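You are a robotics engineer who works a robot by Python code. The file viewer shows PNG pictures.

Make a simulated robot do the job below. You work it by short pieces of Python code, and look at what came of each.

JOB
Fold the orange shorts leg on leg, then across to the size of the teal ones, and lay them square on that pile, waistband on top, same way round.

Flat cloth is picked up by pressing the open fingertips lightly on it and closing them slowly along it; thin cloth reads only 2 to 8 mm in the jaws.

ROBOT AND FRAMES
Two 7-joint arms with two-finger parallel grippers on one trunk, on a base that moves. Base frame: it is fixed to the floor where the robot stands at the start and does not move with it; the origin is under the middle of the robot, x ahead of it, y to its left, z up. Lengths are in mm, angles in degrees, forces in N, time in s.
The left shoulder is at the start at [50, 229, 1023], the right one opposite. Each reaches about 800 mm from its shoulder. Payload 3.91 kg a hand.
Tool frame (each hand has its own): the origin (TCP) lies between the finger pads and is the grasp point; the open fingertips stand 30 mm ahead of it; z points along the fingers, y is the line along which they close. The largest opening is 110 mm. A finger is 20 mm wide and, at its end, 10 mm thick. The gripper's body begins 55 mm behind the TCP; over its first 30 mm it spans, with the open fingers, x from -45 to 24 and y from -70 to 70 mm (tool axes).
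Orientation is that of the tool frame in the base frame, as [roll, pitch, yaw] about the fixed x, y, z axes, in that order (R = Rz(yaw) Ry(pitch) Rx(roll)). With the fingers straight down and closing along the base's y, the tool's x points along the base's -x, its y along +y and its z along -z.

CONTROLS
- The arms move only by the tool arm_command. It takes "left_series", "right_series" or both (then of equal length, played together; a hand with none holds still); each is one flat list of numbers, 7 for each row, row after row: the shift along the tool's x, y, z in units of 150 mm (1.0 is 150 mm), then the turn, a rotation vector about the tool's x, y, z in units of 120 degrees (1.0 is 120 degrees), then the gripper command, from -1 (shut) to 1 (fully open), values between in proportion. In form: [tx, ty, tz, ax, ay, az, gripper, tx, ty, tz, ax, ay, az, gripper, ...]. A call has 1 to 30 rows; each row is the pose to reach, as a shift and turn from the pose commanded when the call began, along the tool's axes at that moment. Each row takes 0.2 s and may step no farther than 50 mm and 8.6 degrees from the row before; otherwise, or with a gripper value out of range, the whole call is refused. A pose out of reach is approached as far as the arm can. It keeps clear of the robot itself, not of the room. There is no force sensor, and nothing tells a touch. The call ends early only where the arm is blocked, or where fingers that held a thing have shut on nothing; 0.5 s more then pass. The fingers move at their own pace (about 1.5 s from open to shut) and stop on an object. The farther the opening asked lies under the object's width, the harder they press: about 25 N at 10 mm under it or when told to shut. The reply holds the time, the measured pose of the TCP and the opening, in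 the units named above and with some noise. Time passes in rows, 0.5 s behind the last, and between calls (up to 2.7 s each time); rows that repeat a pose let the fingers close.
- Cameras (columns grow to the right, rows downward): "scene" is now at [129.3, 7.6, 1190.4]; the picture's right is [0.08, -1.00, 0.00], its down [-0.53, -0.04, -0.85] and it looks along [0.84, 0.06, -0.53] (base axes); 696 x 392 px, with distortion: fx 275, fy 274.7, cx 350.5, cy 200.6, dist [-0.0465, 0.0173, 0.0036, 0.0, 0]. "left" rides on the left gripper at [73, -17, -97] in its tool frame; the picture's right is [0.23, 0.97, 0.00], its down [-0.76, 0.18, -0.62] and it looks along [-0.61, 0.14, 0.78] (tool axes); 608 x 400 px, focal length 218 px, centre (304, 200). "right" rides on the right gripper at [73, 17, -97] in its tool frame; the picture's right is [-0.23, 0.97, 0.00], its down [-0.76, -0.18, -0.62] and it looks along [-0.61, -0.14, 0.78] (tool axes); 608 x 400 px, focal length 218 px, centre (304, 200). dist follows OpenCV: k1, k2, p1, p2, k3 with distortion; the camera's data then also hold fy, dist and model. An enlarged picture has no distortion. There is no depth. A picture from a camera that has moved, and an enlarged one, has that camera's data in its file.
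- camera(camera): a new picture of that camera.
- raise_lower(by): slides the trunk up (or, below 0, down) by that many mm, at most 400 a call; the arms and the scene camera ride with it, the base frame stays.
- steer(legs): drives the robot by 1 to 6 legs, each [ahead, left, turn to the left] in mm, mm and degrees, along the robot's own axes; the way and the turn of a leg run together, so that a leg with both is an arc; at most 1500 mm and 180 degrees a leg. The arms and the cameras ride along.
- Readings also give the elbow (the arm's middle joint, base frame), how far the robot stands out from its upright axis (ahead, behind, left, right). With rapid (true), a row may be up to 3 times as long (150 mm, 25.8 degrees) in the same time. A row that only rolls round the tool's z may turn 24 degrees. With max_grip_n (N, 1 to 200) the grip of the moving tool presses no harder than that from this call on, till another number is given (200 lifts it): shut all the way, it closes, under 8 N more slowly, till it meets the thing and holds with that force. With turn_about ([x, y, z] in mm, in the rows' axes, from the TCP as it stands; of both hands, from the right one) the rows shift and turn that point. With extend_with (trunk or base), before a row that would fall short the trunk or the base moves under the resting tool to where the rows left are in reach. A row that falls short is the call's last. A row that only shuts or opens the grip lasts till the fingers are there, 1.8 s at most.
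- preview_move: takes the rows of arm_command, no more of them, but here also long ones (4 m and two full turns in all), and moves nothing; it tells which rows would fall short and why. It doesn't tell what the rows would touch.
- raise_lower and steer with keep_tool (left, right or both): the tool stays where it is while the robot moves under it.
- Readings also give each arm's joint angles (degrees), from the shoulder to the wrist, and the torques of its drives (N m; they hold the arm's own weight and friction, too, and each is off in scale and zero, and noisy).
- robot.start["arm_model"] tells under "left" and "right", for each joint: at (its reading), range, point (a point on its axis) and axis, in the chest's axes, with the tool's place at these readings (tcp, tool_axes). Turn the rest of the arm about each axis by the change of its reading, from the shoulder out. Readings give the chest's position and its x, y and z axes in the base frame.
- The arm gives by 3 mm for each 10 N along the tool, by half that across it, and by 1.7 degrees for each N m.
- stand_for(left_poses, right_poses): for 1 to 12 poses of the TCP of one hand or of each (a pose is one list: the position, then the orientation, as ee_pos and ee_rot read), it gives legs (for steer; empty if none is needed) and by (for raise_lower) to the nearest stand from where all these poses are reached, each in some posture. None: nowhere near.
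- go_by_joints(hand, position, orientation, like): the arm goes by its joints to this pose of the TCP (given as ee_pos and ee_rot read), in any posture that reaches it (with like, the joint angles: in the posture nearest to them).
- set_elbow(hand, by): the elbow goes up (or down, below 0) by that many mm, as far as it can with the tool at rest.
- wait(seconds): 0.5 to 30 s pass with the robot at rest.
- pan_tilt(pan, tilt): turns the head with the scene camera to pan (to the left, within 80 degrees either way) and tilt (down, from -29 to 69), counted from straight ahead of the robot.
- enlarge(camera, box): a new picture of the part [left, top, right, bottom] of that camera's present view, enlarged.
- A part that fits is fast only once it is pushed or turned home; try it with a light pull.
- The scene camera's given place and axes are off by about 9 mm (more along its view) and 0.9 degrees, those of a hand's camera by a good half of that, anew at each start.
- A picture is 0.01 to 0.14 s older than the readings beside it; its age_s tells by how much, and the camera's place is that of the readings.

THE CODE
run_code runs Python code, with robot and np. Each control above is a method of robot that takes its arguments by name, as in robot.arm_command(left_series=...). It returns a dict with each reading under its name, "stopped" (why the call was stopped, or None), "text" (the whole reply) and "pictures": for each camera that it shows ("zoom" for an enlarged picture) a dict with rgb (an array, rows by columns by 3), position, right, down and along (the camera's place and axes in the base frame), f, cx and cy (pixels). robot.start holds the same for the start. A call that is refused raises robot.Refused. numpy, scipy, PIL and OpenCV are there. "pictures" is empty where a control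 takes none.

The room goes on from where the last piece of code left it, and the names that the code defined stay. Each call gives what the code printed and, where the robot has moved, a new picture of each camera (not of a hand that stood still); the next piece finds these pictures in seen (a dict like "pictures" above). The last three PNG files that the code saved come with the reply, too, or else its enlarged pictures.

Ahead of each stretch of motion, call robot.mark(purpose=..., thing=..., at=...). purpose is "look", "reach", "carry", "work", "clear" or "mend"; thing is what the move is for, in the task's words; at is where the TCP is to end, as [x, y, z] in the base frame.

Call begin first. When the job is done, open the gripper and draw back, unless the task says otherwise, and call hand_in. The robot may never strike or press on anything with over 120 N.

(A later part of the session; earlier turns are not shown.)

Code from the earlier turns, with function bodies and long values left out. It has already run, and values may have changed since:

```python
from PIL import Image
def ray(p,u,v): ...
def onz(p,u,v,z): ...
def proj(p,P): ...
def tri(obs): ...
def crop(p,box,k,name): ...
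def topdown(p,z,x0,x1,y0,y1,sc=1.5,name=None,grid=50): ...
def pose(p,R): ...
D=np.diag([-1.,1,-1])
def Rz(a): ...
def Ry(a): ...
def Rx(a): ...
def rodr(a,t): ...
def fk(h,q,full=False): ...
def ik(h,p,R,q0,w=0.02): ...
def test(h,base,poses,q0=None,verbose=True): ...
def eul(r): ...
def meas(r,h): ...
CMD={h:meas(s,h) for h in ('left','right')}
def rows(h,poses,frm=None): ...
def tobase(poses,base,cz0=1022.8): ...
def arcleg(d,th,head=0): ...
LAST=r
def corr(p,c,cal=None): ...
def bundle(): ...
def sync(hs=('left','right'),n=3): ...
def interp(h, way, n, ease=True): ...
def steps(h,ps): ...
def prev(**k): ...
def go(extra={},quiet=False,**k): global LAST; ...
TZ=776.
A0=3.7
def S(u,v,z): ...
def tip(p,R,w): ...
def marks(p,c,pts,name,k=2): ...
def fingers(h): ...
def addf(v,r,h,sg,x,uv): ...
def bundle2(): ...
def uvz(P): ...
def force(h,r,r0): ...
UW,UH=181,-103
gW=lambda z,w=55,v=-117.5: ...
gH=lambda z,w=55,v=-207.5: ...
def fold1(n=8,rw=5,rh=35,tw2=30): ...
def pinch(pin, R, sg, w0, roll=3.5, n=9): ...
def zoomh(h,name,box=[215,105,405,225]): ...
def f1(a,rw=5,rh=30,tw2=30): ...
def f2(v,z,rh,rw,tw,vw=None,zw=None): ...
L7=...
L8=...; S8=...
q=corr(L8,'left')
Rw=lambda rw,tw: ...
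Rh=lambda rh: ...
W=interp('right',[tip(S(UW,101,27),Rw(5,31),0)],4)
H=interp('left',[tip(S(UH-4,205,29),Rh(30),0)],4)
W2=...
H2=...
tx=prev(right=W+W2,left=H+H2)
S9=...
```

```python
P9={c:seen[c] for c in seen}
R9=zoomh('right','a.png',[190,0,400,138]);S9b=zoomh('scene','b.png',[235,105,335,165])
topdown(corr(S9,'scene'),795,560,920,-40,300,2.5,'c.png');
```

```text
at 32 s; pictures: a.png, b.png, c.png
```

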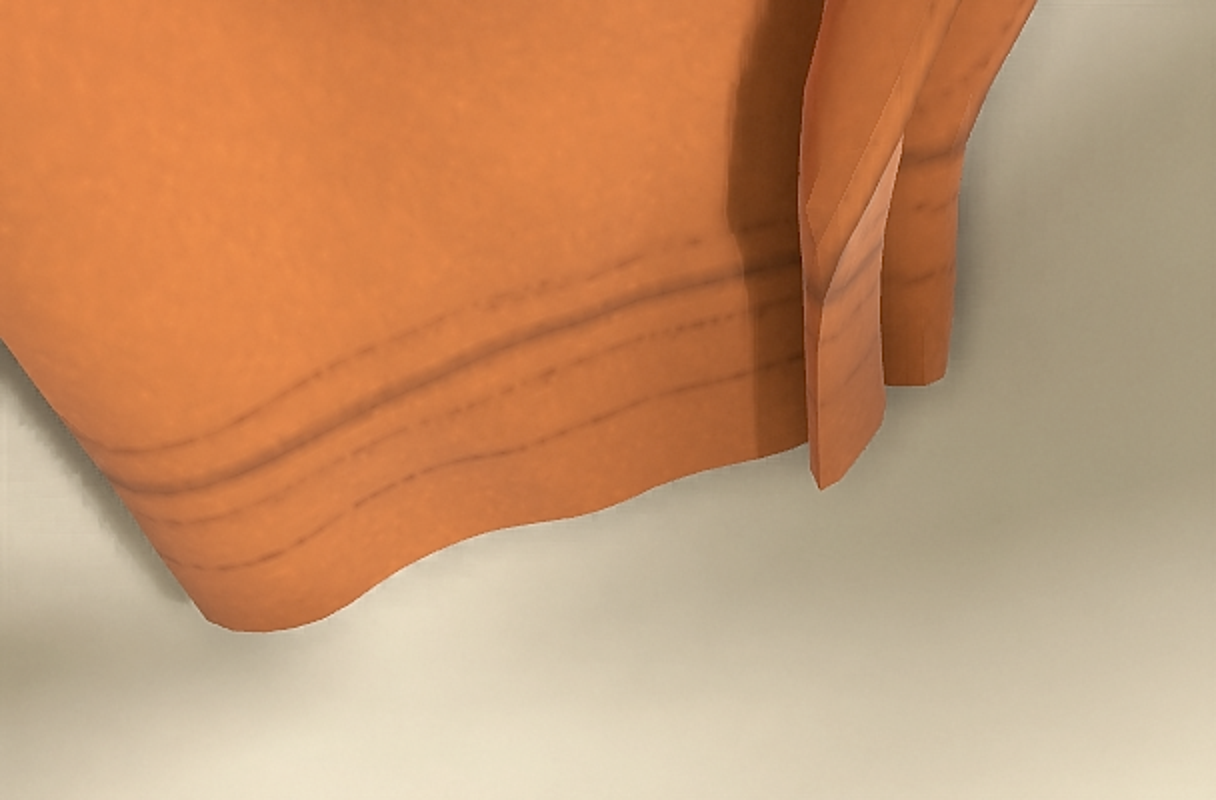

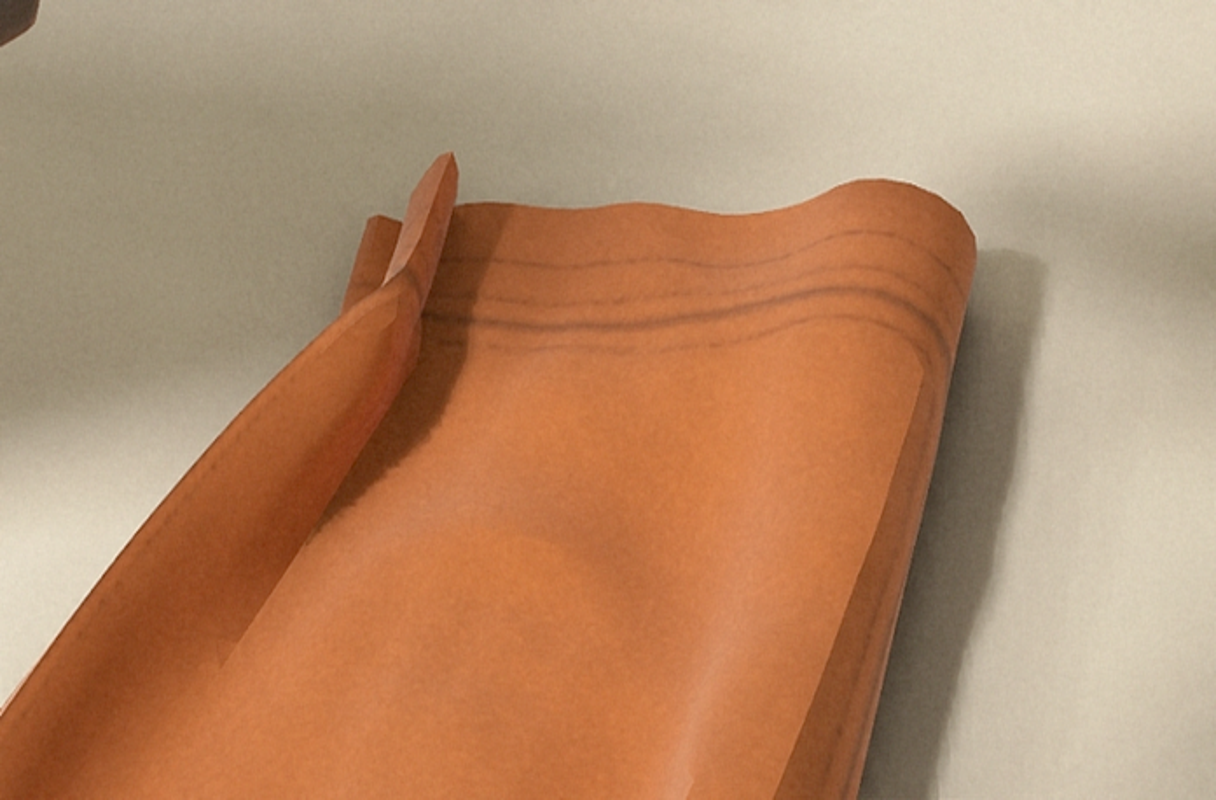

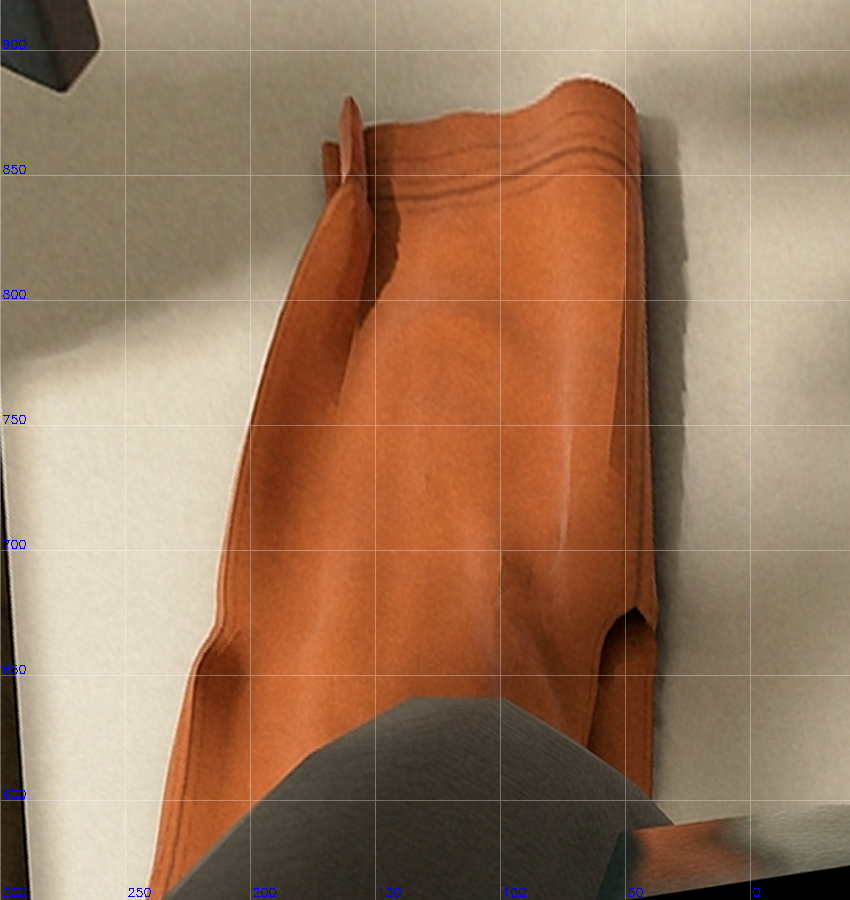

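```python
print('flap top',uvz(tri([(corr(R9,'right'),821/2,489/2),(corr(S9b,'scene'),452/2,153/2)])[0]),'lower corner',uvz(tri([(corr(R9,'right'),935/2,383/2),(corr(S9b,'scene'),373/2,217/2)])[0]),
      'loop top',uvz(tri([(corr(R9,'right'),255/2,632/2),(corr(S9b,'scene'),880/2,179/2)])[0]),'mid',uvz(tri([(corr(R9,'right'),690/2,472/2),(corr(S9b,'scene'),560/2,208/2)])[0]))
sw=interp('right',[tip(S(182,72,55),Rw(-6,31),6),tip(S(186,86,25),Rw(-10,31),0)],6,ease=False)
sw+=[tip(S(186,v,z),Rw(-10,31),0) for v,z in [(96,24),(106,24),(116,24),(126,24),(134,24),(138,25),(138,40),(128,70)]]
print(steps('right',sw),prev(right=sw))
```

```text
flap top [178.5 112.1  48.5] lower corner [181.8 131.4  30.2] loop top [168.5  34.5  58.5] mid [178.1  95.2  38.9]
(np.float64(31.622776601683796), np.float64(2.133595805276537)) every row is in reach
at 32 s; pictures: scene
```

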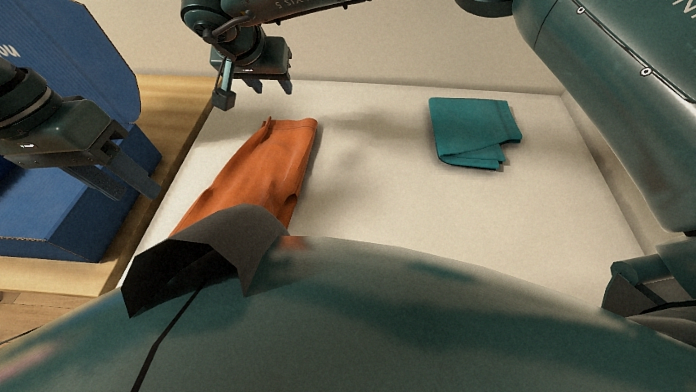

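```python
def onu(p,u,v,U):
    o,d=ray(p,u,v);a=uvz(o);dd=Rz(-A0)@d;return a+dd*(U-a[0])/dd[0]
for n,a,b in [('flap top',(821,489),(452,153)),('lower corner',(935,383),(373,217)),('loop top',(255,632),(880,179)),('mid',(690,472),(560,208)),('valley',(520,527),(740,215))]:
    print(n,onu(corr(R9,'right'),a[0]/2,a[1]/2,197),onu(corr(S9b,'scene'),b[0]/2,b[1]/2,197))
```

```text
flap top [197.  112.9  30.8] [197.  122.8  29.5]
lower corner [197.  133.3  15. ] [197.  141.8  13.4]
loop top [197.   19.6  31.1] [197.   45.2  29.6]
mid [197.   93.7  20.5] [197.  105.8  18.3]
valley [197.   65.4  22.9] [197.   72.4  19.2]
at 32 s; pictures: none, as the robot has not moved
```

```python
Rs=Rw(-8,31)
sw=interp('right',[tip(S(184,74,55),Rw(-5,31),4),tip(S(187,84,23),Rs,0)],7,ease=False)
sw+=[tip(S(187,v,z),Rs,0) for v,z in [(92,22),(101,22),(110,22),(119,22),(127,22),(134,22),(139,24),(140,38),(134,62),(118,88),(95,110)]]
tx=prev(right=sw);print(steps('right',sw),tx)
if 'every row' in tx:
    robot.mark(purpose='mend',thing='orange shorts, curled waist corner',at=list(map(float,sw[12][0])))
    r=go(right=sw)
    R10=zoomh('right','a.png',[170,0,400,150]);S10=zoomh('scene','b.png',[235,105,335,165])
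```

```text
(np.float64(31.827660925679073), np.float64(1.359086354772264)) every row is in reach
right pos [843.2 130.8 912. ] err [-0.1 -0.2  0.5] rot err 0.3 w 0.0 q [98.8, -3.8, -112.7, 64.0, -104.0, 63.5, -86.4] tau [16.73, 1.31, 5.62, -2.13, -0.37, -0.12, 0.0] el [691.2, -182.0, 1152.0]
at 36 s; pictures: scene, right, a.png, b.png
```

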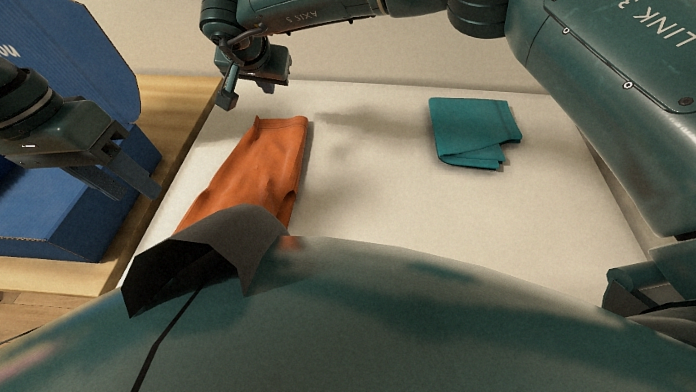

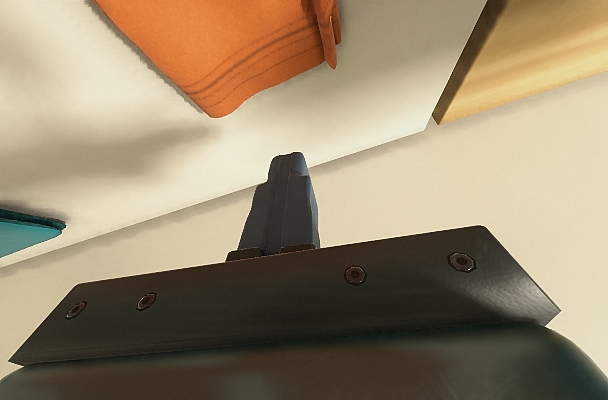

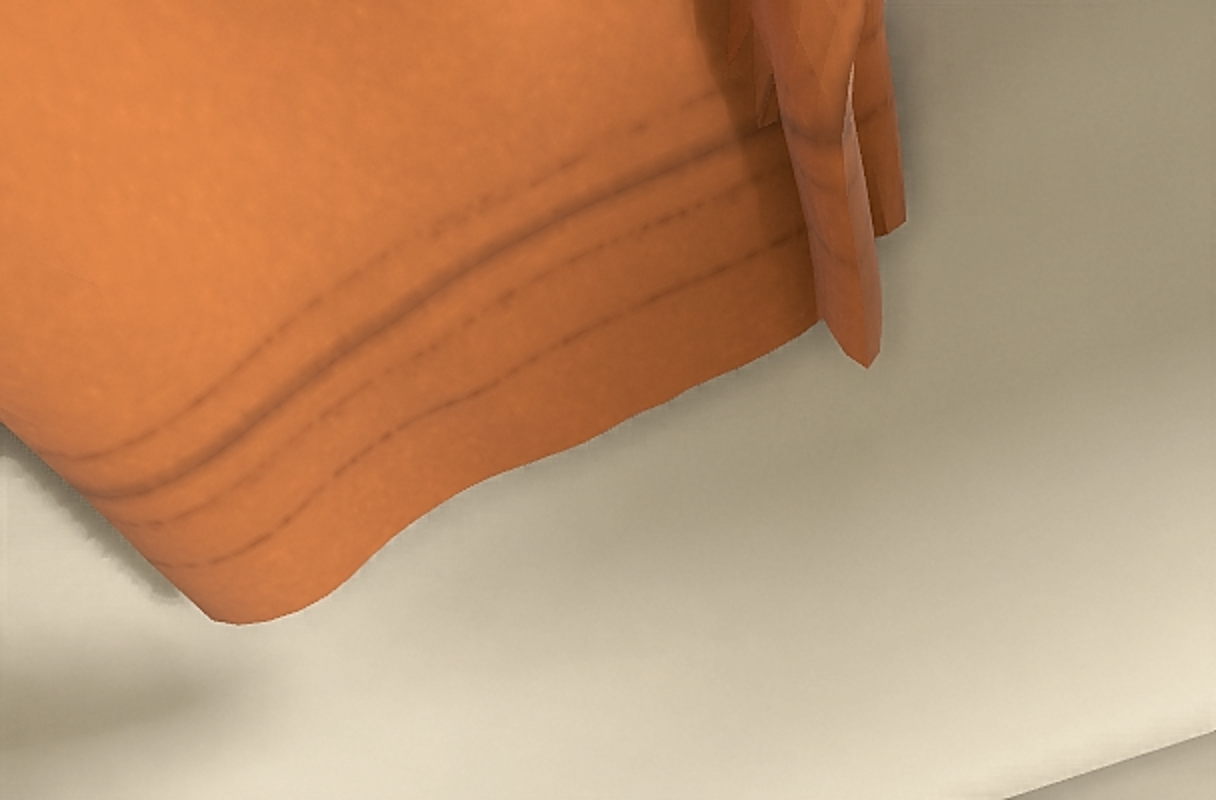

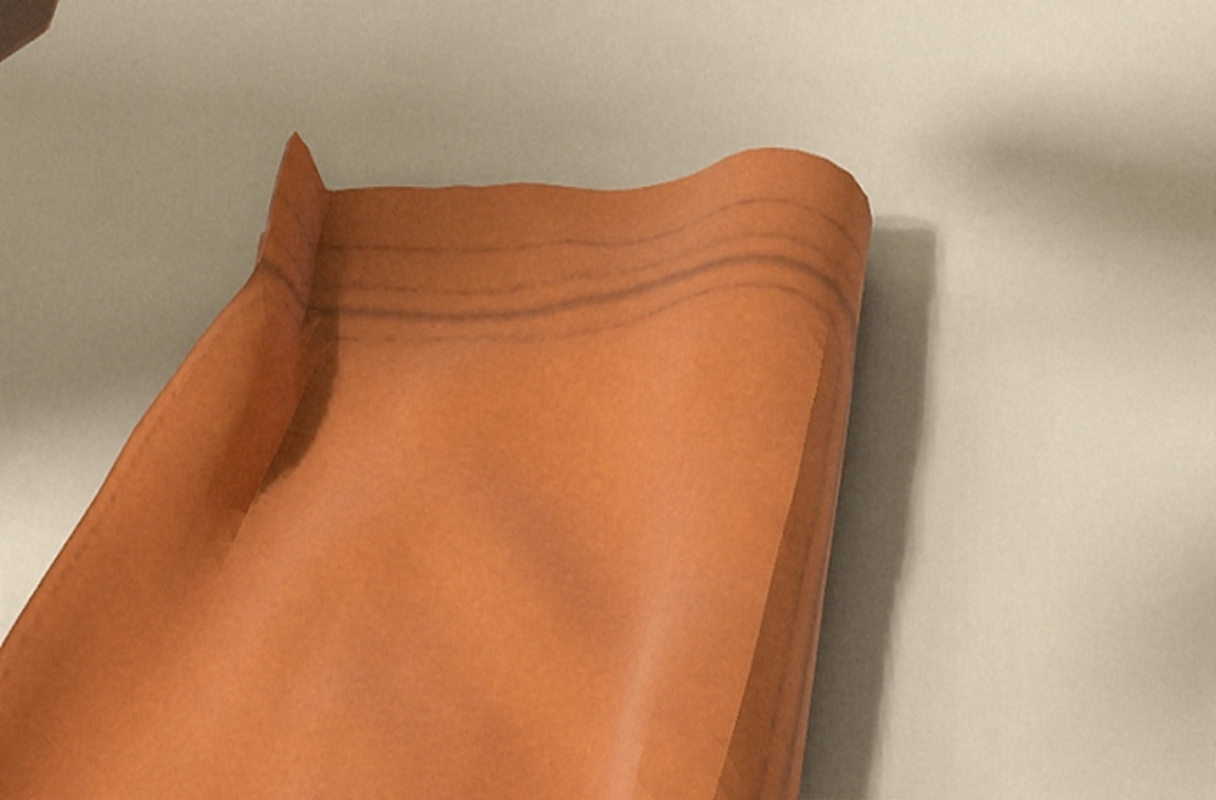

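```python
S10=robot.enlarge(camera='scene',box=[150,95,350,245])['pictures']['zoom']
L10=robot.enlarge(camera='left',box=[150,30,450,240])['pictures']['zoom']
a=topdown(corr(S10,'scene'),792,500,920,-20,300,2,None);b=topdown(corr(L10,'left'),787,500,920,-20,300,2,None)
Image.fromarray(np.hstack([a,b])).save('a.png')
for x,y in [(900,0),(950,0),(1000,0),(980,-100)]:
    r=robot.stand_for(left_poses=[pose([x,y+150,830],D)],right_poses=[pose([x,y-150,830],D)]);print(x,y,r['legs'],r['by'])
```

```text
900 0 [[0.0, -75.0, 0.0], [0.0, 0.0, -15.0]] -100.0
950 0 None None
1000 0 None None
980 -100 None None
at 36 s; pictures: scene, a.png
```

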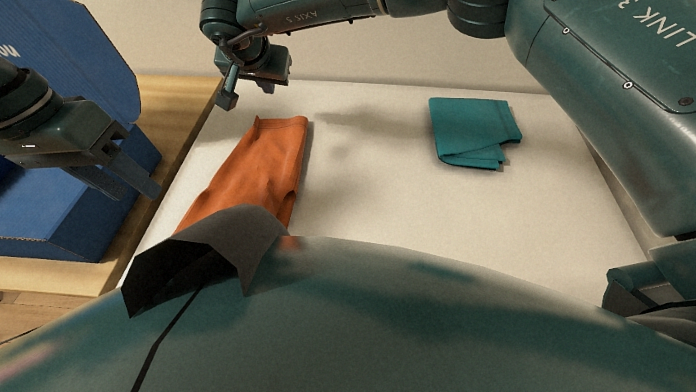

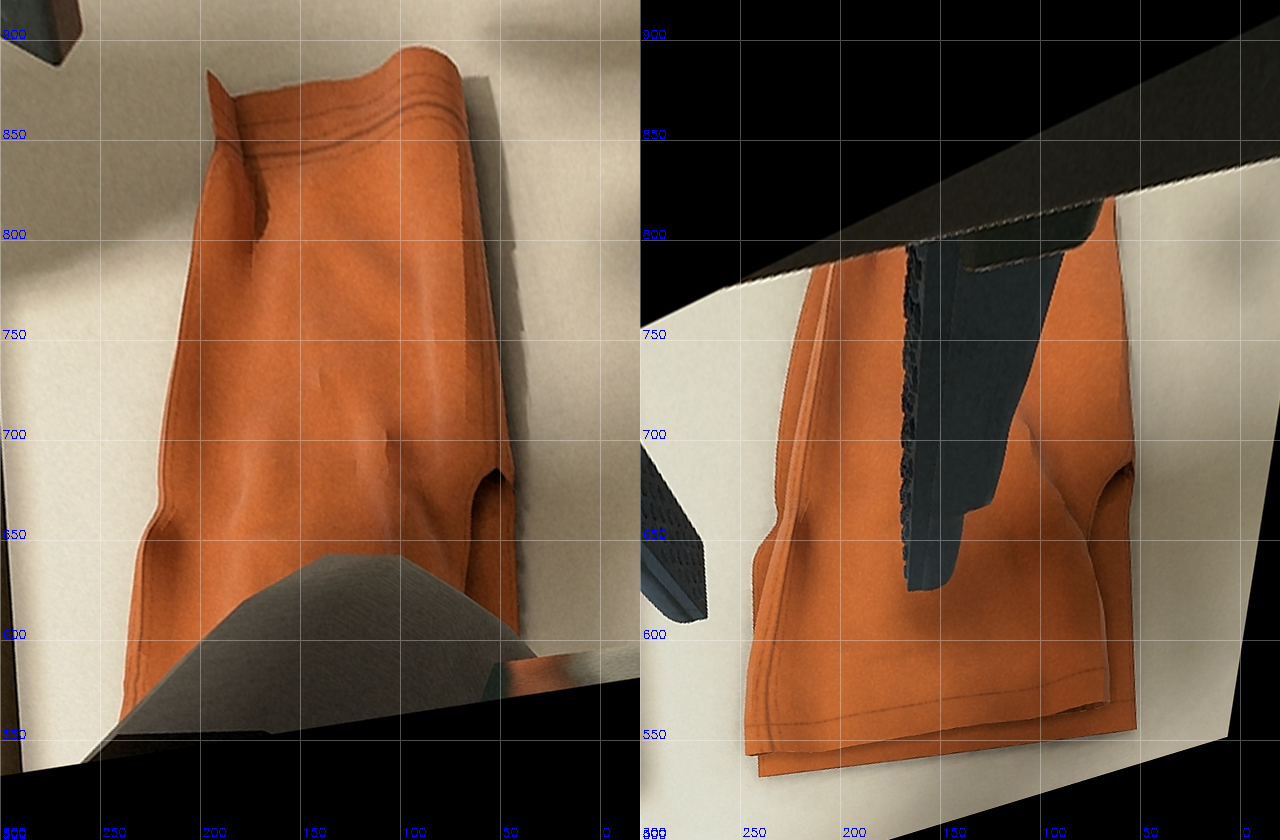

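```python
A0=7.3;O0=np.array([681,44,0.])
def curbase():
    ax=np.array(LAST['chest axes']);c=LAST['chest position'];return (c[0],c[1],np.degrees(np.arctan2(ax[0][1],ax[0][0])),c[2])
def asif(poses,base):
    c=curbase();Rr=Rz(c[2]-base[2])
    return [(Rr@(np.array(p)-[base[0],base[1],base[3]])+[c[0],c[1],c[3]],Rr@R,w) for p,R,w in poses]
RL=lambda th,lean=0:Rz(A0)@Ry(th)@Rx(-lean)@Rz(-90)@D
RR=lambda th,lean=0:Rz(A0)@Ry(th)@Rx(lean)@Rz(90)@D
def fold2(thend=-45,th0=9,V2=62):
    P=[tip(S(183,V2,70),RL(th0),55),tip(S(183,V2,8),RL(th0),55),tip(S(165,V2,10),RL(th0+3),0)]
    for u,z,f in [(135,70,.12),(72,122,.28),(0,138,.45),(-70,118,.62),(-122,70,.82),(-146,25,1)]:
        P.append(tip(S(u,V2,z),RL(th0+(thend-th0)*f),0))
    P.append(tip(S(-190,V2,25),RL(thend),30));P.append(tip(S(-190,V2,90),RL(thend),30))
    return P
print(curbase())
for thend,base in [(-45,(292,-121,-10,1118)),(-45,(292,-121,-10,1200)),(-45,(292,-160,-10,1200)),(-30,(292,-160,-5,1200)),(-45,(292,-200,-10,1200)),(-45,(292,-200,-10,1118)),(-30,(280,-200,-10,1160))]:
    P=fold2(thend);park=(np.array([640,-250,1050.]),Rz(19)@D,55)
    t=prev(left=asif(P,base),right=[park]*len(P));print(thend,base,t[:330])
test('left',(292,-160,-10,1200),[(p,R) for p,R,w in fold2()],q0=LAST['left_joint angles']);
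```

```text
(292.2, -120.6, np.float64(19.39522459080906), 1113.2)
-45 (292, -121, -10, 1118) left hand would fall short: row 7, 8, 9, 10, 11 (row 7: joint 4 at its end (1 is at the shoulder); short by 72.0 mm and 9.0 degrees; no clear posture reaches the last pose from here; it does with the base -71.0 mm ahead and -71.0 to the left and the trunk moved by 150.0; with extend_with the robot looks for a place from which th
-45 (292, -121, -10, 1200) left hand would fall short: row 7, 8, 9, 10, 11 (row 7: joint 4 at its end (1 is at the shoulder); short by 61.0 mm and 8.0 degrees; no clear posture reaches the last pose from here; it does with the base -71.0 mm ahead and -71.0 to the left and the trunk moved by 150.0; it does with the tool turned by [1.0, -26.0, -15.0] degree
-45 (292, -160, -10, 1200) left hand would fall short: row 7, 8, 9, 10, 11 (row 7: joint 4 at its end (1 is at the shoulder); short by 58.0 mm and 7.0 degrees; the last pose is in reach with the trunk moved by 50.0 mm; with extend_with the robot looks for a place from which the rows are in reach)
-30 (292, -160, -5, 1200) left hand would fall short: row 7, 8, 9, 10, 11 (row 7: joint 4 at its end (1 is at the shoulder); short by 19.0 mm and 2.0 degrees; the last pose is in reach with the trunk moved by 100.0 mm; with extend_with the robot looks for a place from which the rows are in reach)
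-45 (292, -200, -10, 1200) left hand would fall short: row 7, 8, 9, 10, 11 (row 7: joint 4 at its end (1 is at the shoulder); short by 48.0 mm and 6.0 degrees; the last pose is in reach with the trunk moved by 50.0 mm; with extend_with the robot looks for a place from which the rows are in reach)
-45 (292, -200, -10, 1118) left hand would fall short: row 7, 8, 9, 10, 11 (row 7: joint 4 at its end (1 is at the shoulder); short by 62.0 mm and 8.0 degrees; the last pose is in reach with the trunk moved by 150.0 mm; with extend_with the robot looks for a place from which the rows are in reach)
-30 (280, -200, -10, 1160) left hand would fall short: row 7, 8, 9, 10, 11 (row 7: joint 4 at its end (1 is at the shoulder); short by 26.0 mm and 2.0 degrees; the last pose is in reach with the trunk moved by 150.0 mm; with extend_with the robot looks for a place from which the rows are in reach)
left [859.3 129.3 875.6] err 0.0 q [ 78.  51. -96.  67.  94. -80. -57.] el [ 624.  244. 1153.] wr [ 889.  133. 1063.]
left [859.3 129.3 813.6] err 0.0 q [ 71.  46. -97.  59.  94. -74. -60.] el [ 630.  226. 1124.] wr [ 889.  133. 1001.]
left [843.  127.3 815.3] err 0.0 q [ 71.  47. -97.  62.  95. -76. -59.] el [ 627.  231. 1125.] wr [ 882.  132. 1001.]
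left [808.3 122.8 876. ] err 0.0 q [ 76.  62. -96.  90.  85. -74. -44.] el [ 583.  289. 1160.] wr [ 817.  124. 1066.]
left [741.4 114.2 927.8] err 0.0 q [ 79.  76. -94. 117.  76. -75. -29.] el [ 526.  331. 1181.] wr [ 721.  112. 1117.]
left [665.3 104.5 942.9] err 0.0 q [ 77.  87. -96. 139.  60. -74. -15.] el [ 471.  354. 1190.] wr [ 616.   98. 1126.]
left [591.4  95.  921.3] err 57.7 q [ 49.  88. -78. 141.  53. -68. -13.] el [ 459.  357. 1184.] wr [ 589.  104. 1086.]
left [534.9  87.8 870.5] err 53.3 q [ -5.  75. -80. 141. -40. -80.  26.] el [ 427.  347. 1099.] wr [404.  81. 961.]
left [507.3  84.3 822.2] err 0.0 q [ -9.  70. -83. 141. -45. -87.  25.] el [ 414.  340. 1076.] wr [374.  67. 957.]
left [463.6  78.7 822.2] err 0.0 q [-14.  67. -87. 140. -54. -91.  26.] el [ 396.  335. 1063.] wr [330.  62. 957.]
left [463.6  78.7 887.2] err 39.2 q [-30.  66. -78. 141. -71. -94.  23.] el [ 360.  339. 1072.] wr [301.  62. 972.]
at 36 s; pictures: scene
```

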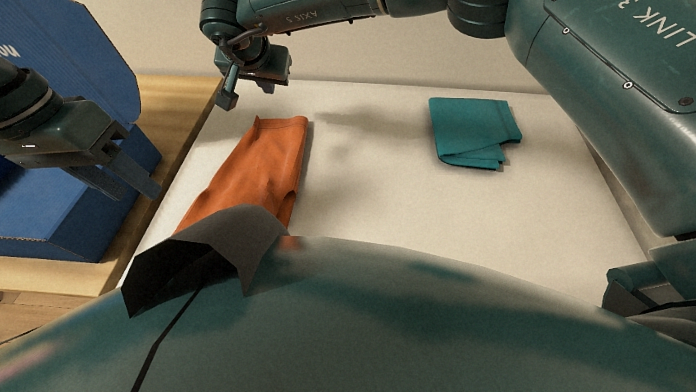

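```python
G=(292,-121,-4,1113.2);
P=fold2(-40)
park=(np.array([640,-250,1050.]),Rz(19)@D,55)
print(prev(left=asif(P[:6],G),right=[park]*6))
test('left',G,[(p,R) for p,R,w in P[:6]],q0=LAST['left_joint angles'])
def pick(th=15,lean=15):
    return tip(S(-25,170,20),RL(th,lean),60),tip(S(-25,28,20),RR(th,0),60)
for B in [(150,100,0,1113.2),(130,100,0,1113.2),(150,60,0,1113.2),(130,20,5,1113.2)]:
    print(B,prev(left=asif(P[5:],B),right=[park]*len(P[5:]))[:300])
    a,b=pick()
    print('  pick',prev(left=asif([a],B),right=asif([b],B))[:300])
```

```text
every row is in reach
left [859.3 129.3 875.6] err 0.0 q [ 87.  39. -94.  66.  95. -91. -52.] el [ 622.  267. 1097.] wr [ 889.  133. 1063.]
left [859.3 129.3 813.6] err 0.0 q [ 81.  37. -95.  62.  94. -84. -54.] el [ 624.  258. 1069.] wr [ 889.  133. 1001.]
left [843.  127.3 815.3] err 0.0 q [ 81.  39. -95.  65.  95. -87. -53.] el [ 621.  264. 1069.] wr [ 882.  132. 1001.]
left [808.6 122.9 876. ] err 0.0 q [ 86.  50. -93.  89.  90. -86. -40.] el [ 587.  313. 1098.] wr [ 819.  124. 1066.]
left [742.1 114.3 927.9] err 0.0 q [ 91.  61. -91. 113.  86. -88. -26.] el [ 545.  352. 1117.] wr [ 727.  112. 1117.]
left [666.4 104.6 943.2] err 0.0 q [ 93.  69. -90. 136.  80. -89. -12.] el [ 507.  376. 1120.] wr [ 624.   99. 1128.]
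(150, 100, 0, 1113.2) every row is in reach
  pick right hand would fall short: row 1 (row 1: joint 7 at its end (1 is at the shoulder); short by 65.0 mm and 52.0 degrees; another posture of the arm reaches the last pose; with extend_with the robot looks for a place from which the rows are in reach)
(130, 100, 0, 1113.2) every row is in reach
  pick right hand would fall short: row 1 (row 1: joint 7 at its end (1 is at the shoulder); short by 63.0 mm and 55.0 degrees; another posture of the arm reaches the last pose; with extend_with the robot looks for a place from which the rows are in reach)
(150, 60, 0, 1113.2) every row is in reach
  pick right hand would fall short: row 1 (row 1: joint 7 at its end (1 is at the shoulder); short by 57.0 mm and 52.0 degrees; another posture of the arm reaches the last pose; with extend_with the robot looks for a place from which the rows are in reach)
(130, 20, 5, 1113.2) every row is in reach
  pick right hand would fall short: row 1 (row 1: joint 7 at its end (1 is at the shoulder); short by 52.0 mm and 50.0 degrees; another posture of the arm reaches the last pose; with extend_with the robot looks for a place from which the rows are in reach)
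at 36 s; pictures: scene
```

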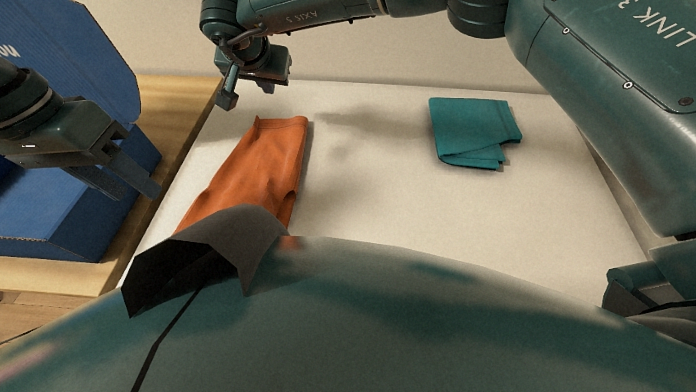

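```python
A1=95.5;O1=np.array([1000,-208,0.])
def T(u,v,z): return O1+Rz(A1)@np.array([u,v,0.])+[0,0,TZ+z]
def HR(A,th,lean,flip=False): return Rz(A)@Ry(th)@Rx(-lean)@Rz(90 if flip else -90)@D
def lay(ll,lr,flip,vl=168,vr=32,ths=(50,45,40)):
    Ls=[];Rs_=[]
    for (u,z),th in zip([(-190,195),(-120,125),(-40,55)],ths):
        Ls.append(tip(T(u,vl,z),HR(A1,th,ll),0));Rs_.append(tip(T(u,vr,z),HR(A1,th,lr,flip),0))
    return Ls,Rs_
for base in [(305,-160,18,1113),(315,-180,15,1113),(315,-180,15,1073),(315,-200,20,1073)]:
  for ll,lr in [(25,0),(30,10)]:
    Ls,Rs_=lay(ll,lr,False)
    print(base,ll,lr,prev(left=asif(Ls,base),right=asif(Rs_,base))[:600])
Ls,Rs_=lay(30,10,False)
test('left',(315,-180,15,1113),[(p,R) for p,R,w in Ls],q0=LAST['left_joint angles']);test('right',(315,-180,15,1113),[(p,R) for p,R,w in Rs_],q0=LAST['right_joint angles']);
```

```text
(305, -160, 18, 1113) 25 0 left hand would fall short: row 1, 2 (row 1: joint 2 at its end (1 is at the shoulder); short by 37.0 mm and 3.0 degrees; another posture of the arm reaches the last pose; with extend_with the robot looks for a place from which the rows are in reach)
(305, -160, 18, 1113) 30 10 left hand would fall short: row 1, 2 (row 1: joint 2 at its end (1 is at the shoulder); short by 36.0 mm and 3.0 degrees; another posture of the arm reaches the last pose; with extend_with the robot looks for a place from which the rows are in reach)
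(315, -180, 15, 1113) 25 0 right hand would fall short: row 3 (row 3: the arm is stretched; short by 6.0 mm and 0.0 degrees; the last pose is in reach with the trunk moved by -50.0 mm; with extend_with the robot looks for a place from which the rows are in reach)
(315, -180, 15, 1113) 30 10 every row is in reach
(315, -180, 15, 1073) 25 0 every row is in reach
(315, -180, 15, 1073) 30 10 every row is in reach
(315, -200, 20, 1073) 25 0 left hand would fall short: row 1 (row 1: joint 2 at its end (1 is at the shoulder); short by 5.0 mm and 0.0 degrees; another posture of the arm reaches the last pose; with extend_with the robot looks for a place from which the rows are in reach)
(315, -200, 20, 1073) 30 10 left hand would fall short: row 1 (row 1: joint 2 at its end (1 is at the shoulder); short by 4.0 mm and 0.0 degrees; another posture of the arm reaches the last pose; with extend_with the robot looks for a place from which the rows are in reach)
left [ 834.1 -394.9  987.7] err 6.6 q [ 86. -20. -90.  66.  55. -39. 106.] el [ 610.    7. 1093.] wr [ 726. -271. 1091.]
left [ 827.6 -326.7  919.4] err 0.0 q [ 82. -11. -96.  76.  50. -40. 108.] el [ 612.   58. 1069.] wr [ 722. -220. 1036.]
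left [ 820.1 -248.7  850.9] err 0.0 q [  78.    1. -101.   84.   44.  -38.  107.] el [ 600.  117. 1044.] wr [ 715. -153.  977.]
right [ 979.  -378.2  990. ] err 0.0 q [ 112.   23. -135.   67.  -99.   94. -139.] el [ 716. -422. 1210.] wr [ 932. -239. 1110.]
right [ 972.5 -310.2  921.9] err 0.0 q [ 103.   15. -132.   60.  -97.   91. -133.] el [ 728. -376. 1169.] wr [ 927. -182. 1054.]
right [ 965.  -232.5  853.6] err 0.0 q [  92.    4. -129.   45.  -94.   88. -132.] el [ 724. -312. 1112.] wr [ 921. -116.  997.]
at 36 s; pictures: scene
```

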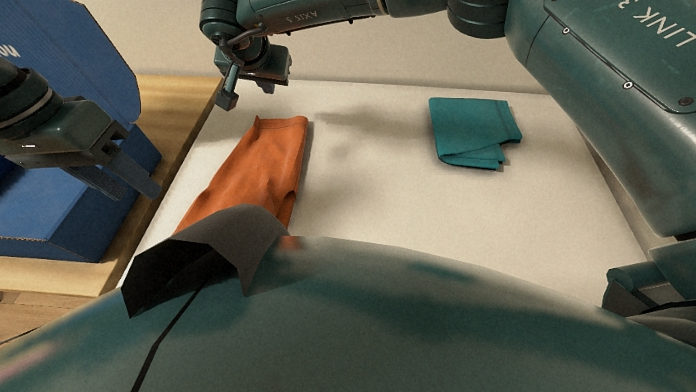

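```python
def steer(legs,**k):
    global LAST
    r=robot.steer(legs=legs,**k);LAST=r
    if r['stopped']: print('STOPPED',r['text'])
    for h in CMD: CMD[h]=meas(r,h)
    print('base',curbase(),'L',r['left_ee_pos'],'R',r['right_ee_pos'],'elbows',r['left_elbow'],r['right_elbow'])
    return r
V2=62
preL=tip(S(182,V2,62),RL(9),58)
robot.mark(purpose='reach',thing='orange shorts, waistband',at=list(map(float,tip(S(182,V2,8),RL(9),58)[0])))
steer([[0,0,-23.4]])
aL=interp('left',[preL],13);aR=interp('right',[(np.array([810,-350,985.]),Rz(-15)@Ry(-12)@D,55)],13)
tx=prev(left=aL,right=aR);print(steps('left',aL),steps('right',aR),tx)
if 'every row' in tx:
    r=go(left=aL,right=aR)
```

```text
base (292.2, -120.6, np.float64(-3.8415146095301482), 1113.3) L [678.2, 86.4, 954.0] R [897.9, -106.6, 911.4] elbows [525.0, 366.2, 1124.0] [634.0, -334.2, 1152.1]
(np.float64(19.277487425674895), np.float64(5.964117125992076)) (np.float64(25.38967928540008), np.float64(2.013905593267026)) every row is in reach
left pos [858.1 129.5 867.3] err [-0.2  0.3 -0.3] rot err 0.3 w 56.8 q [84.8, 39.1, -91.8, 65.8, 93.8, -90.9, -52.5] tau [14.8, 0.31, 4.21, 0.67, 0.07, -0.29, -0.01] el [620.9, 267.1, 1088.8]
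right pos [ 810.2 -350.2  985.4] err [ 0.2 -0.2  0.4] rot err 0.1 w 55.1 q [111.9, 38.0, -110.3, 92.8, -83.9, 77.7, -116.3] tau [14.8, -0.93, 6.41, -1.31, -0.24, -0.15, 0.08] el [553.9, -544.0, 1200.9]
at 41 s; pictures: scene, right, left
```

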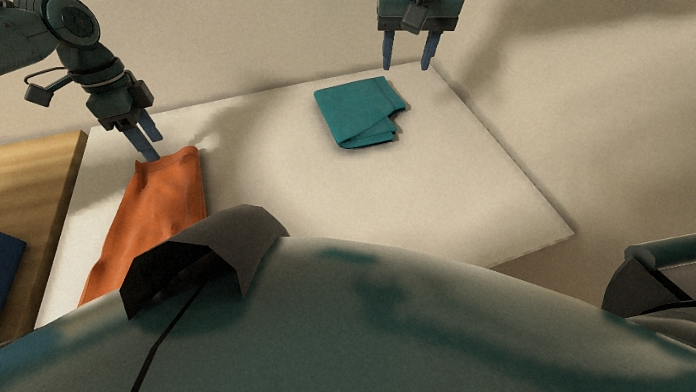

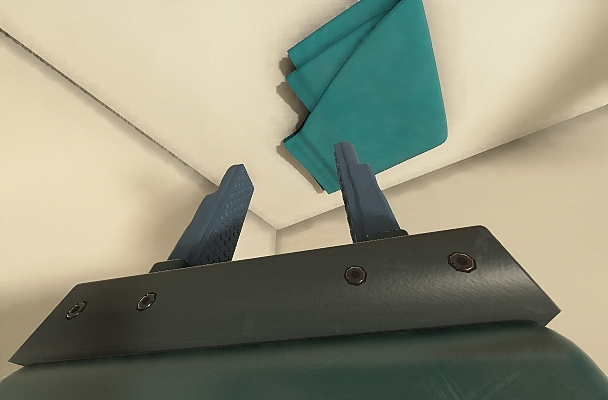

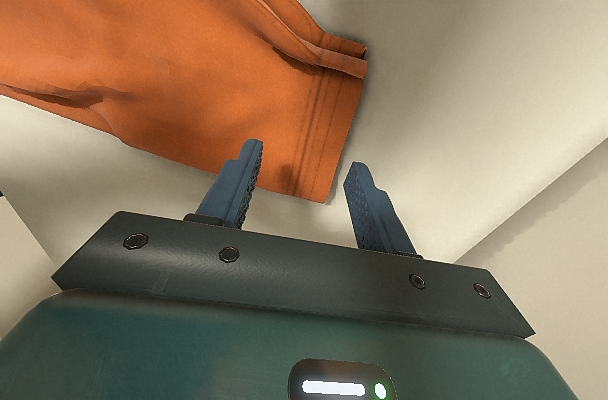

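```python
P11={c:seen[c] for c in seen}
print(LAST['stands out'])
q=corr(P11['scene'],'scene')
print('table near right',onz(q,575,235,774.5),'far right',onz(q,425,61,774.5))
q=corr(P11['right'],'right')
print('edge',onz(q,0,33,774.5),onz(q,276,230,774.5))
L11=zoomh('left','a.png',[200,10,440,230])
R11=zoomh('right','b.png',[230,0,480,240])
q=corr(L11,'left')
topdown(q,793,760,930,20,230,4,'c.png',grid=10);
```

```text
[630.0, 300.0, 470.0, 480.0]
table near right [ 506.1 -604.1  774.5] far right [1101.5 -557.7  774.5]
edge [ 653.2 -596.8  774.5] [1109.  -566.9  774.5]
at 41 s; pictures: a.png, b.png, c.png
```

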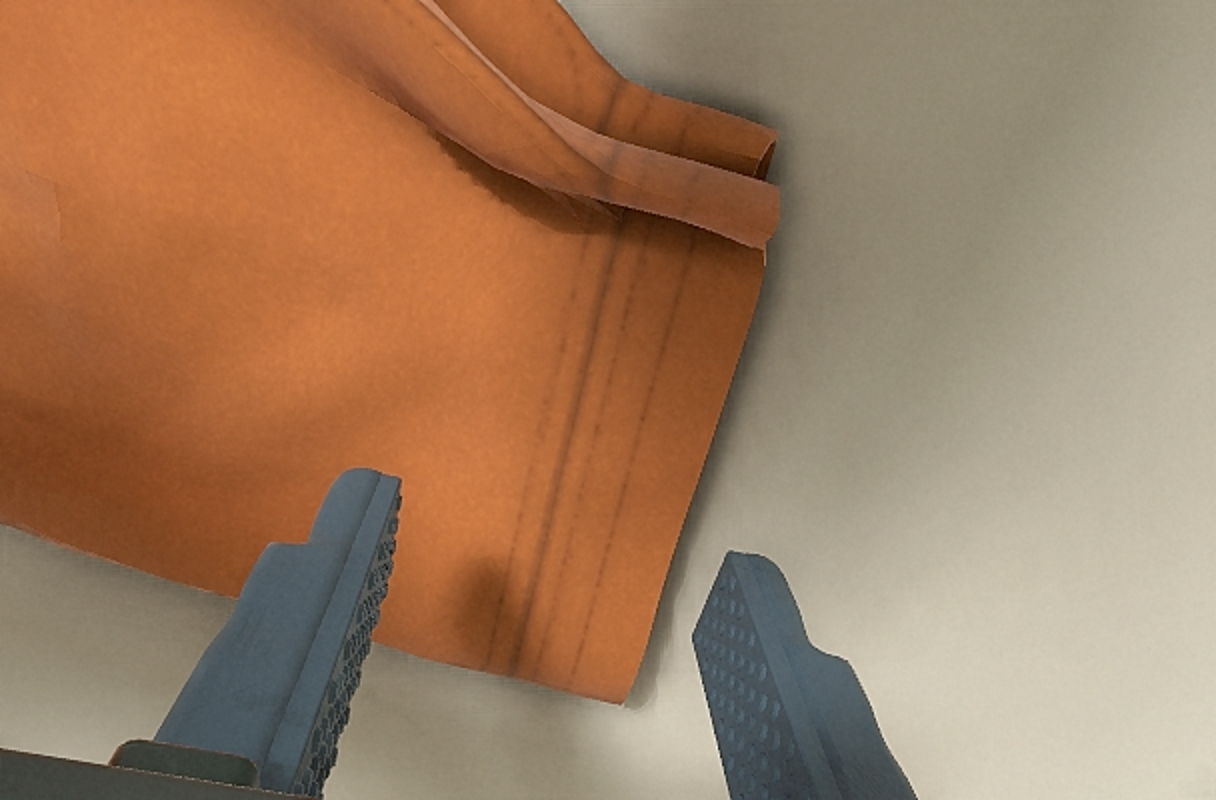

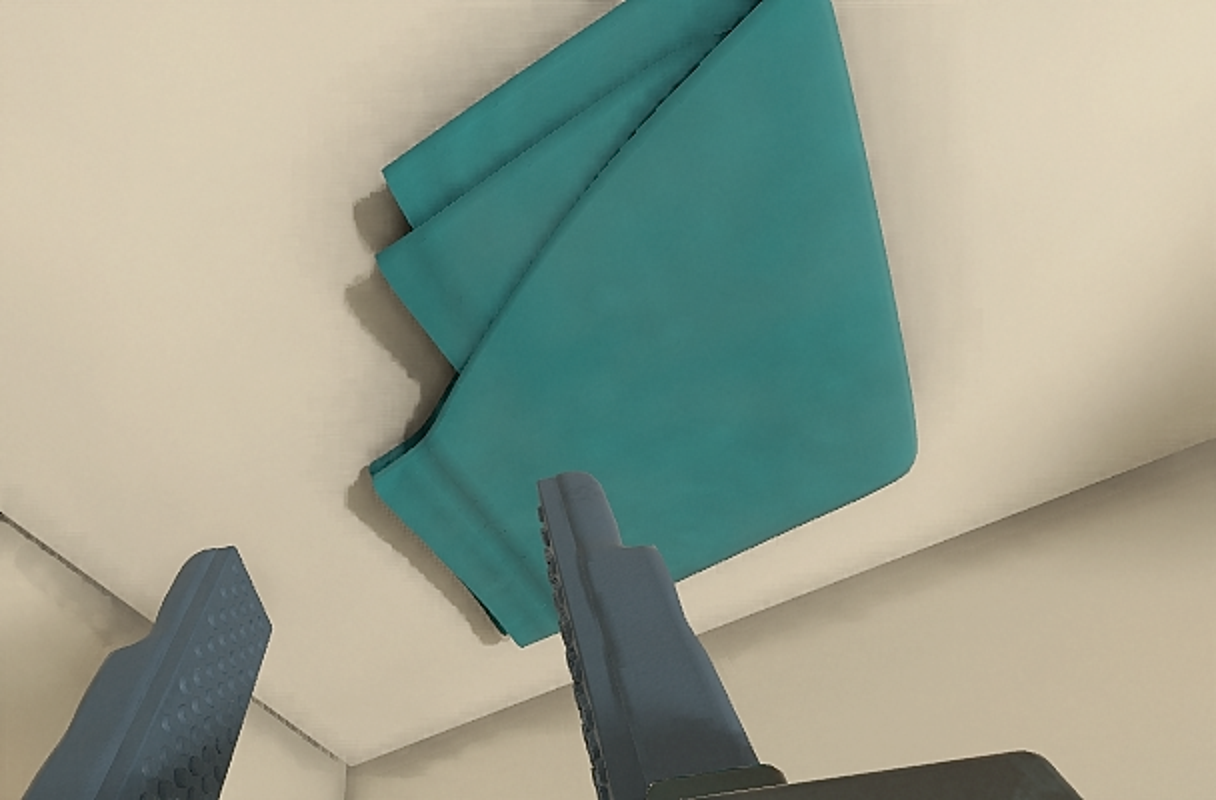

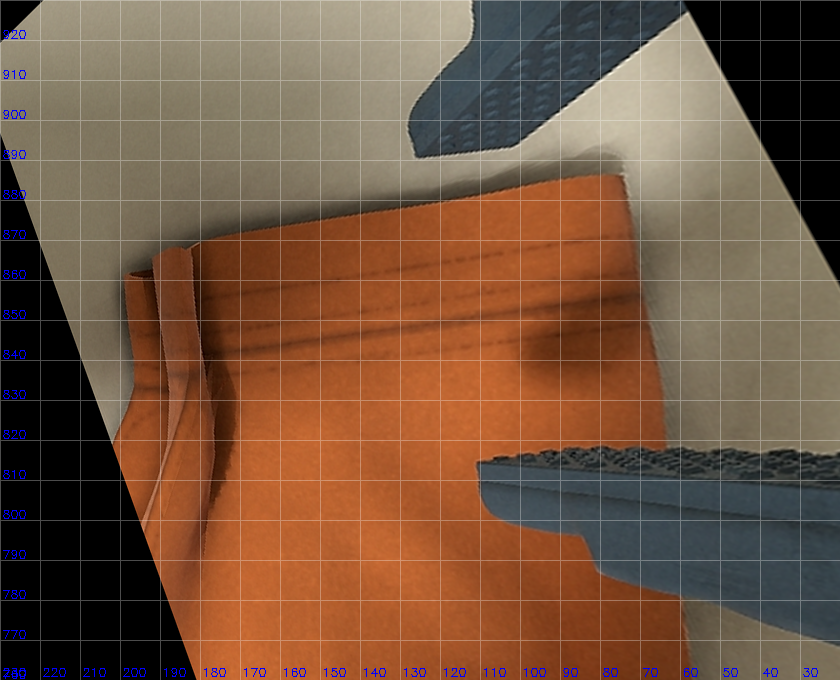

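```python
V2=65
def atpin(pin,R,sg,w,wmin=0): return (np.array(pin)-R@[0,sg*max(w,wmin)/2,30],R,w)
gL=lambda z,th=10,w=58,wm=0: atpin(S(157,V2,z),RL(th),-1,w,wm)
cl=[gL(9.5,th,w,18) for th,w in [(11,52),(12,46),(13.5,40),(15,34),(17,28),(19,22),(20,16),(20,10),(20,0)]]
print([round((p+R@[0,max(w,18)/2,30])[2]-TZ+3.8,1) for p,R,w in cl])
tx=prev(left=[gL(9.5)]+cl);print(tx)
if 'every row' in tx:
    r0=go(left=interp('left',[gL(16)],4))
    for z in (12.5,9.5):
        r=go(left=[gL(z)]);F=force('left',r,r0);print(z,F)
        if F[2]>5: break
    zoomh('left','a.png',[215,85,405,205])
```

```text
[np.float64(3.4), np.float64(3.7), np.float64(4.0), np.float64(4.5), np.float64(5.1), np.float64(6.1), np.float64(7.1), np.float64(7.1), np.float64(7.1)]
every row is in reach
left pos [861.9 132.4 816.2] err [-0.1 -0.3 -0.3] rot err 0.3 w 56.8 q [80.4, 36.6, -93.9, 60.1, 93.7, -85.9, -55.9] tau [15.64, 1.16, 3.63, 1.29, -0.08, -0.12, 0.01] el [625.0, 256.0, 1068.1]
left pos [861.4 132.7 815.3] err [-0.6 -0.   2.3] rot err 0.4 w 56.8 q [80.2, 36.7, -93.8, 60.1, 93.5, -85.6, -55.8] tau [12.72, 0.53, 2.84, 0.64, -0.15, 0.14, 0.03] el [625.2, 255.9, 1066.9]
12.5 [-0.5  0.5  5.7]
at 43 s; pictures: scene, left, a.png
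```

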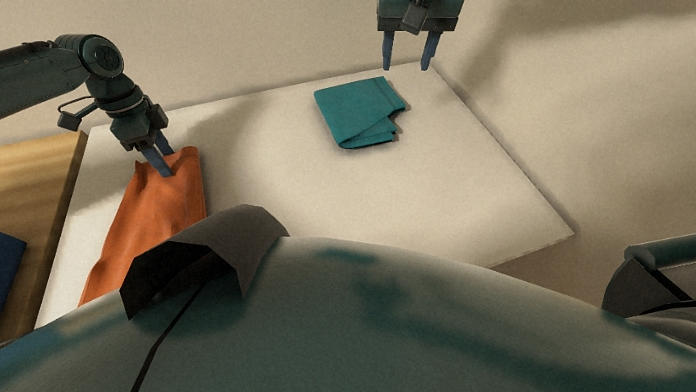

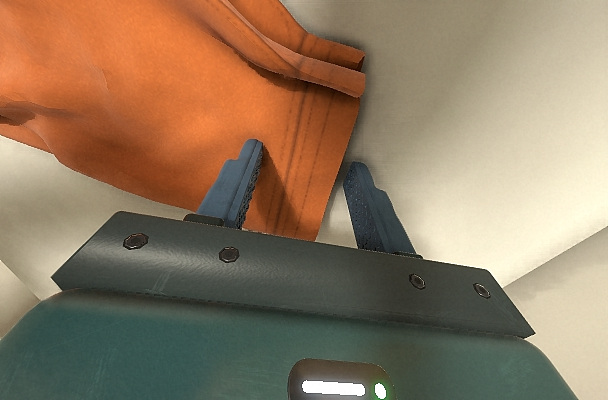

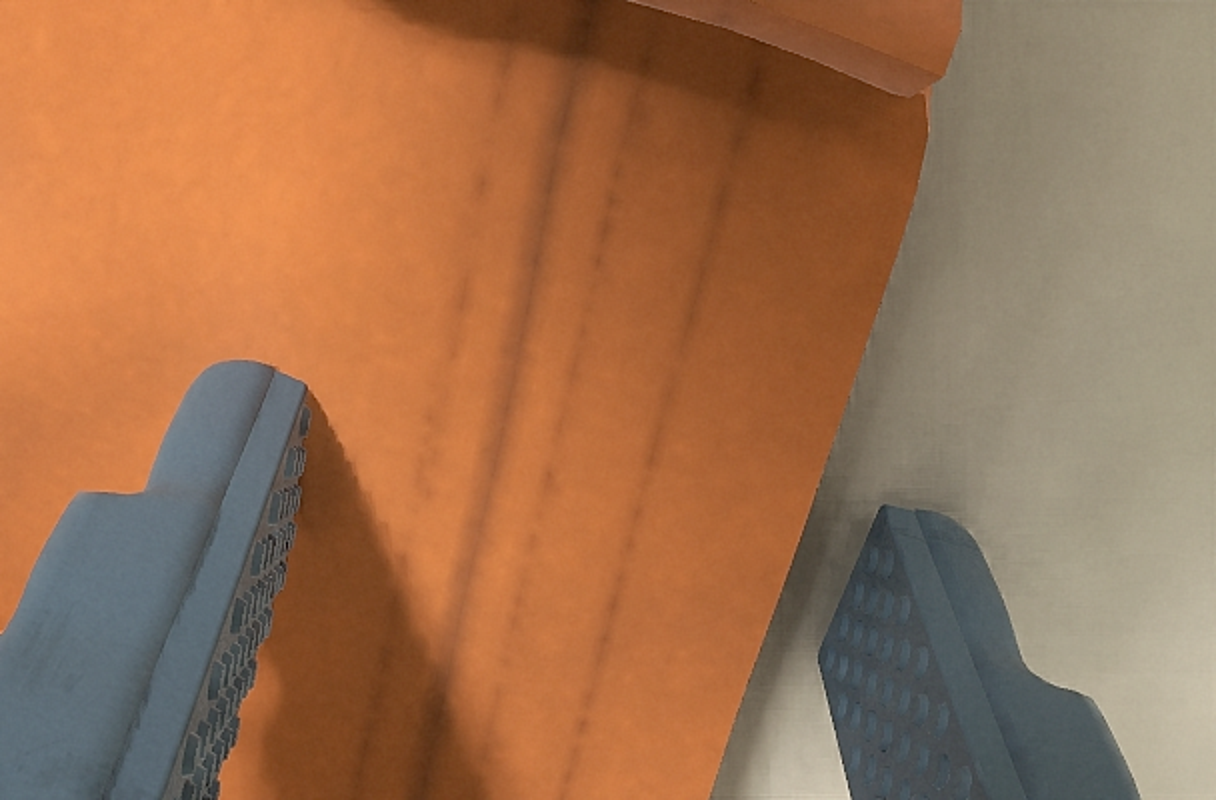

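```python
cl=[gL(12,th,w,18) for th,w in [(12,57),(13,51),(14.5,45),(16,39),(18,33),(20,27),(21,21),(21,14),(21,0)]]
cl[0]=(cl[0][0],cl[0][1],58)
tx=prev(left=cl);print(tx)
if 'every row' in tx:
    r=go(left=cl,extra=dict(max_grip_n=12))
    zoomh('left','a.png',[215,75,405,195]);zoomh('scene','b.png',[100,115,230,200])
```

```text
every row is in reach
left pos [846.9 131.2 814. ] err [-0.6  0.3  1.2] rot err 0.0 w 7.6 q [78.8, 31.4, -92.8, 49.0, 98.5, -95.7, -61.4] tau [13.95, 0.96, 2.24, 0.89, -0.06, -0.17, 0.03] el [635.8, 230.0, 1058.0]
at 46 s; pictures: scene, left, a.png, b.png
```

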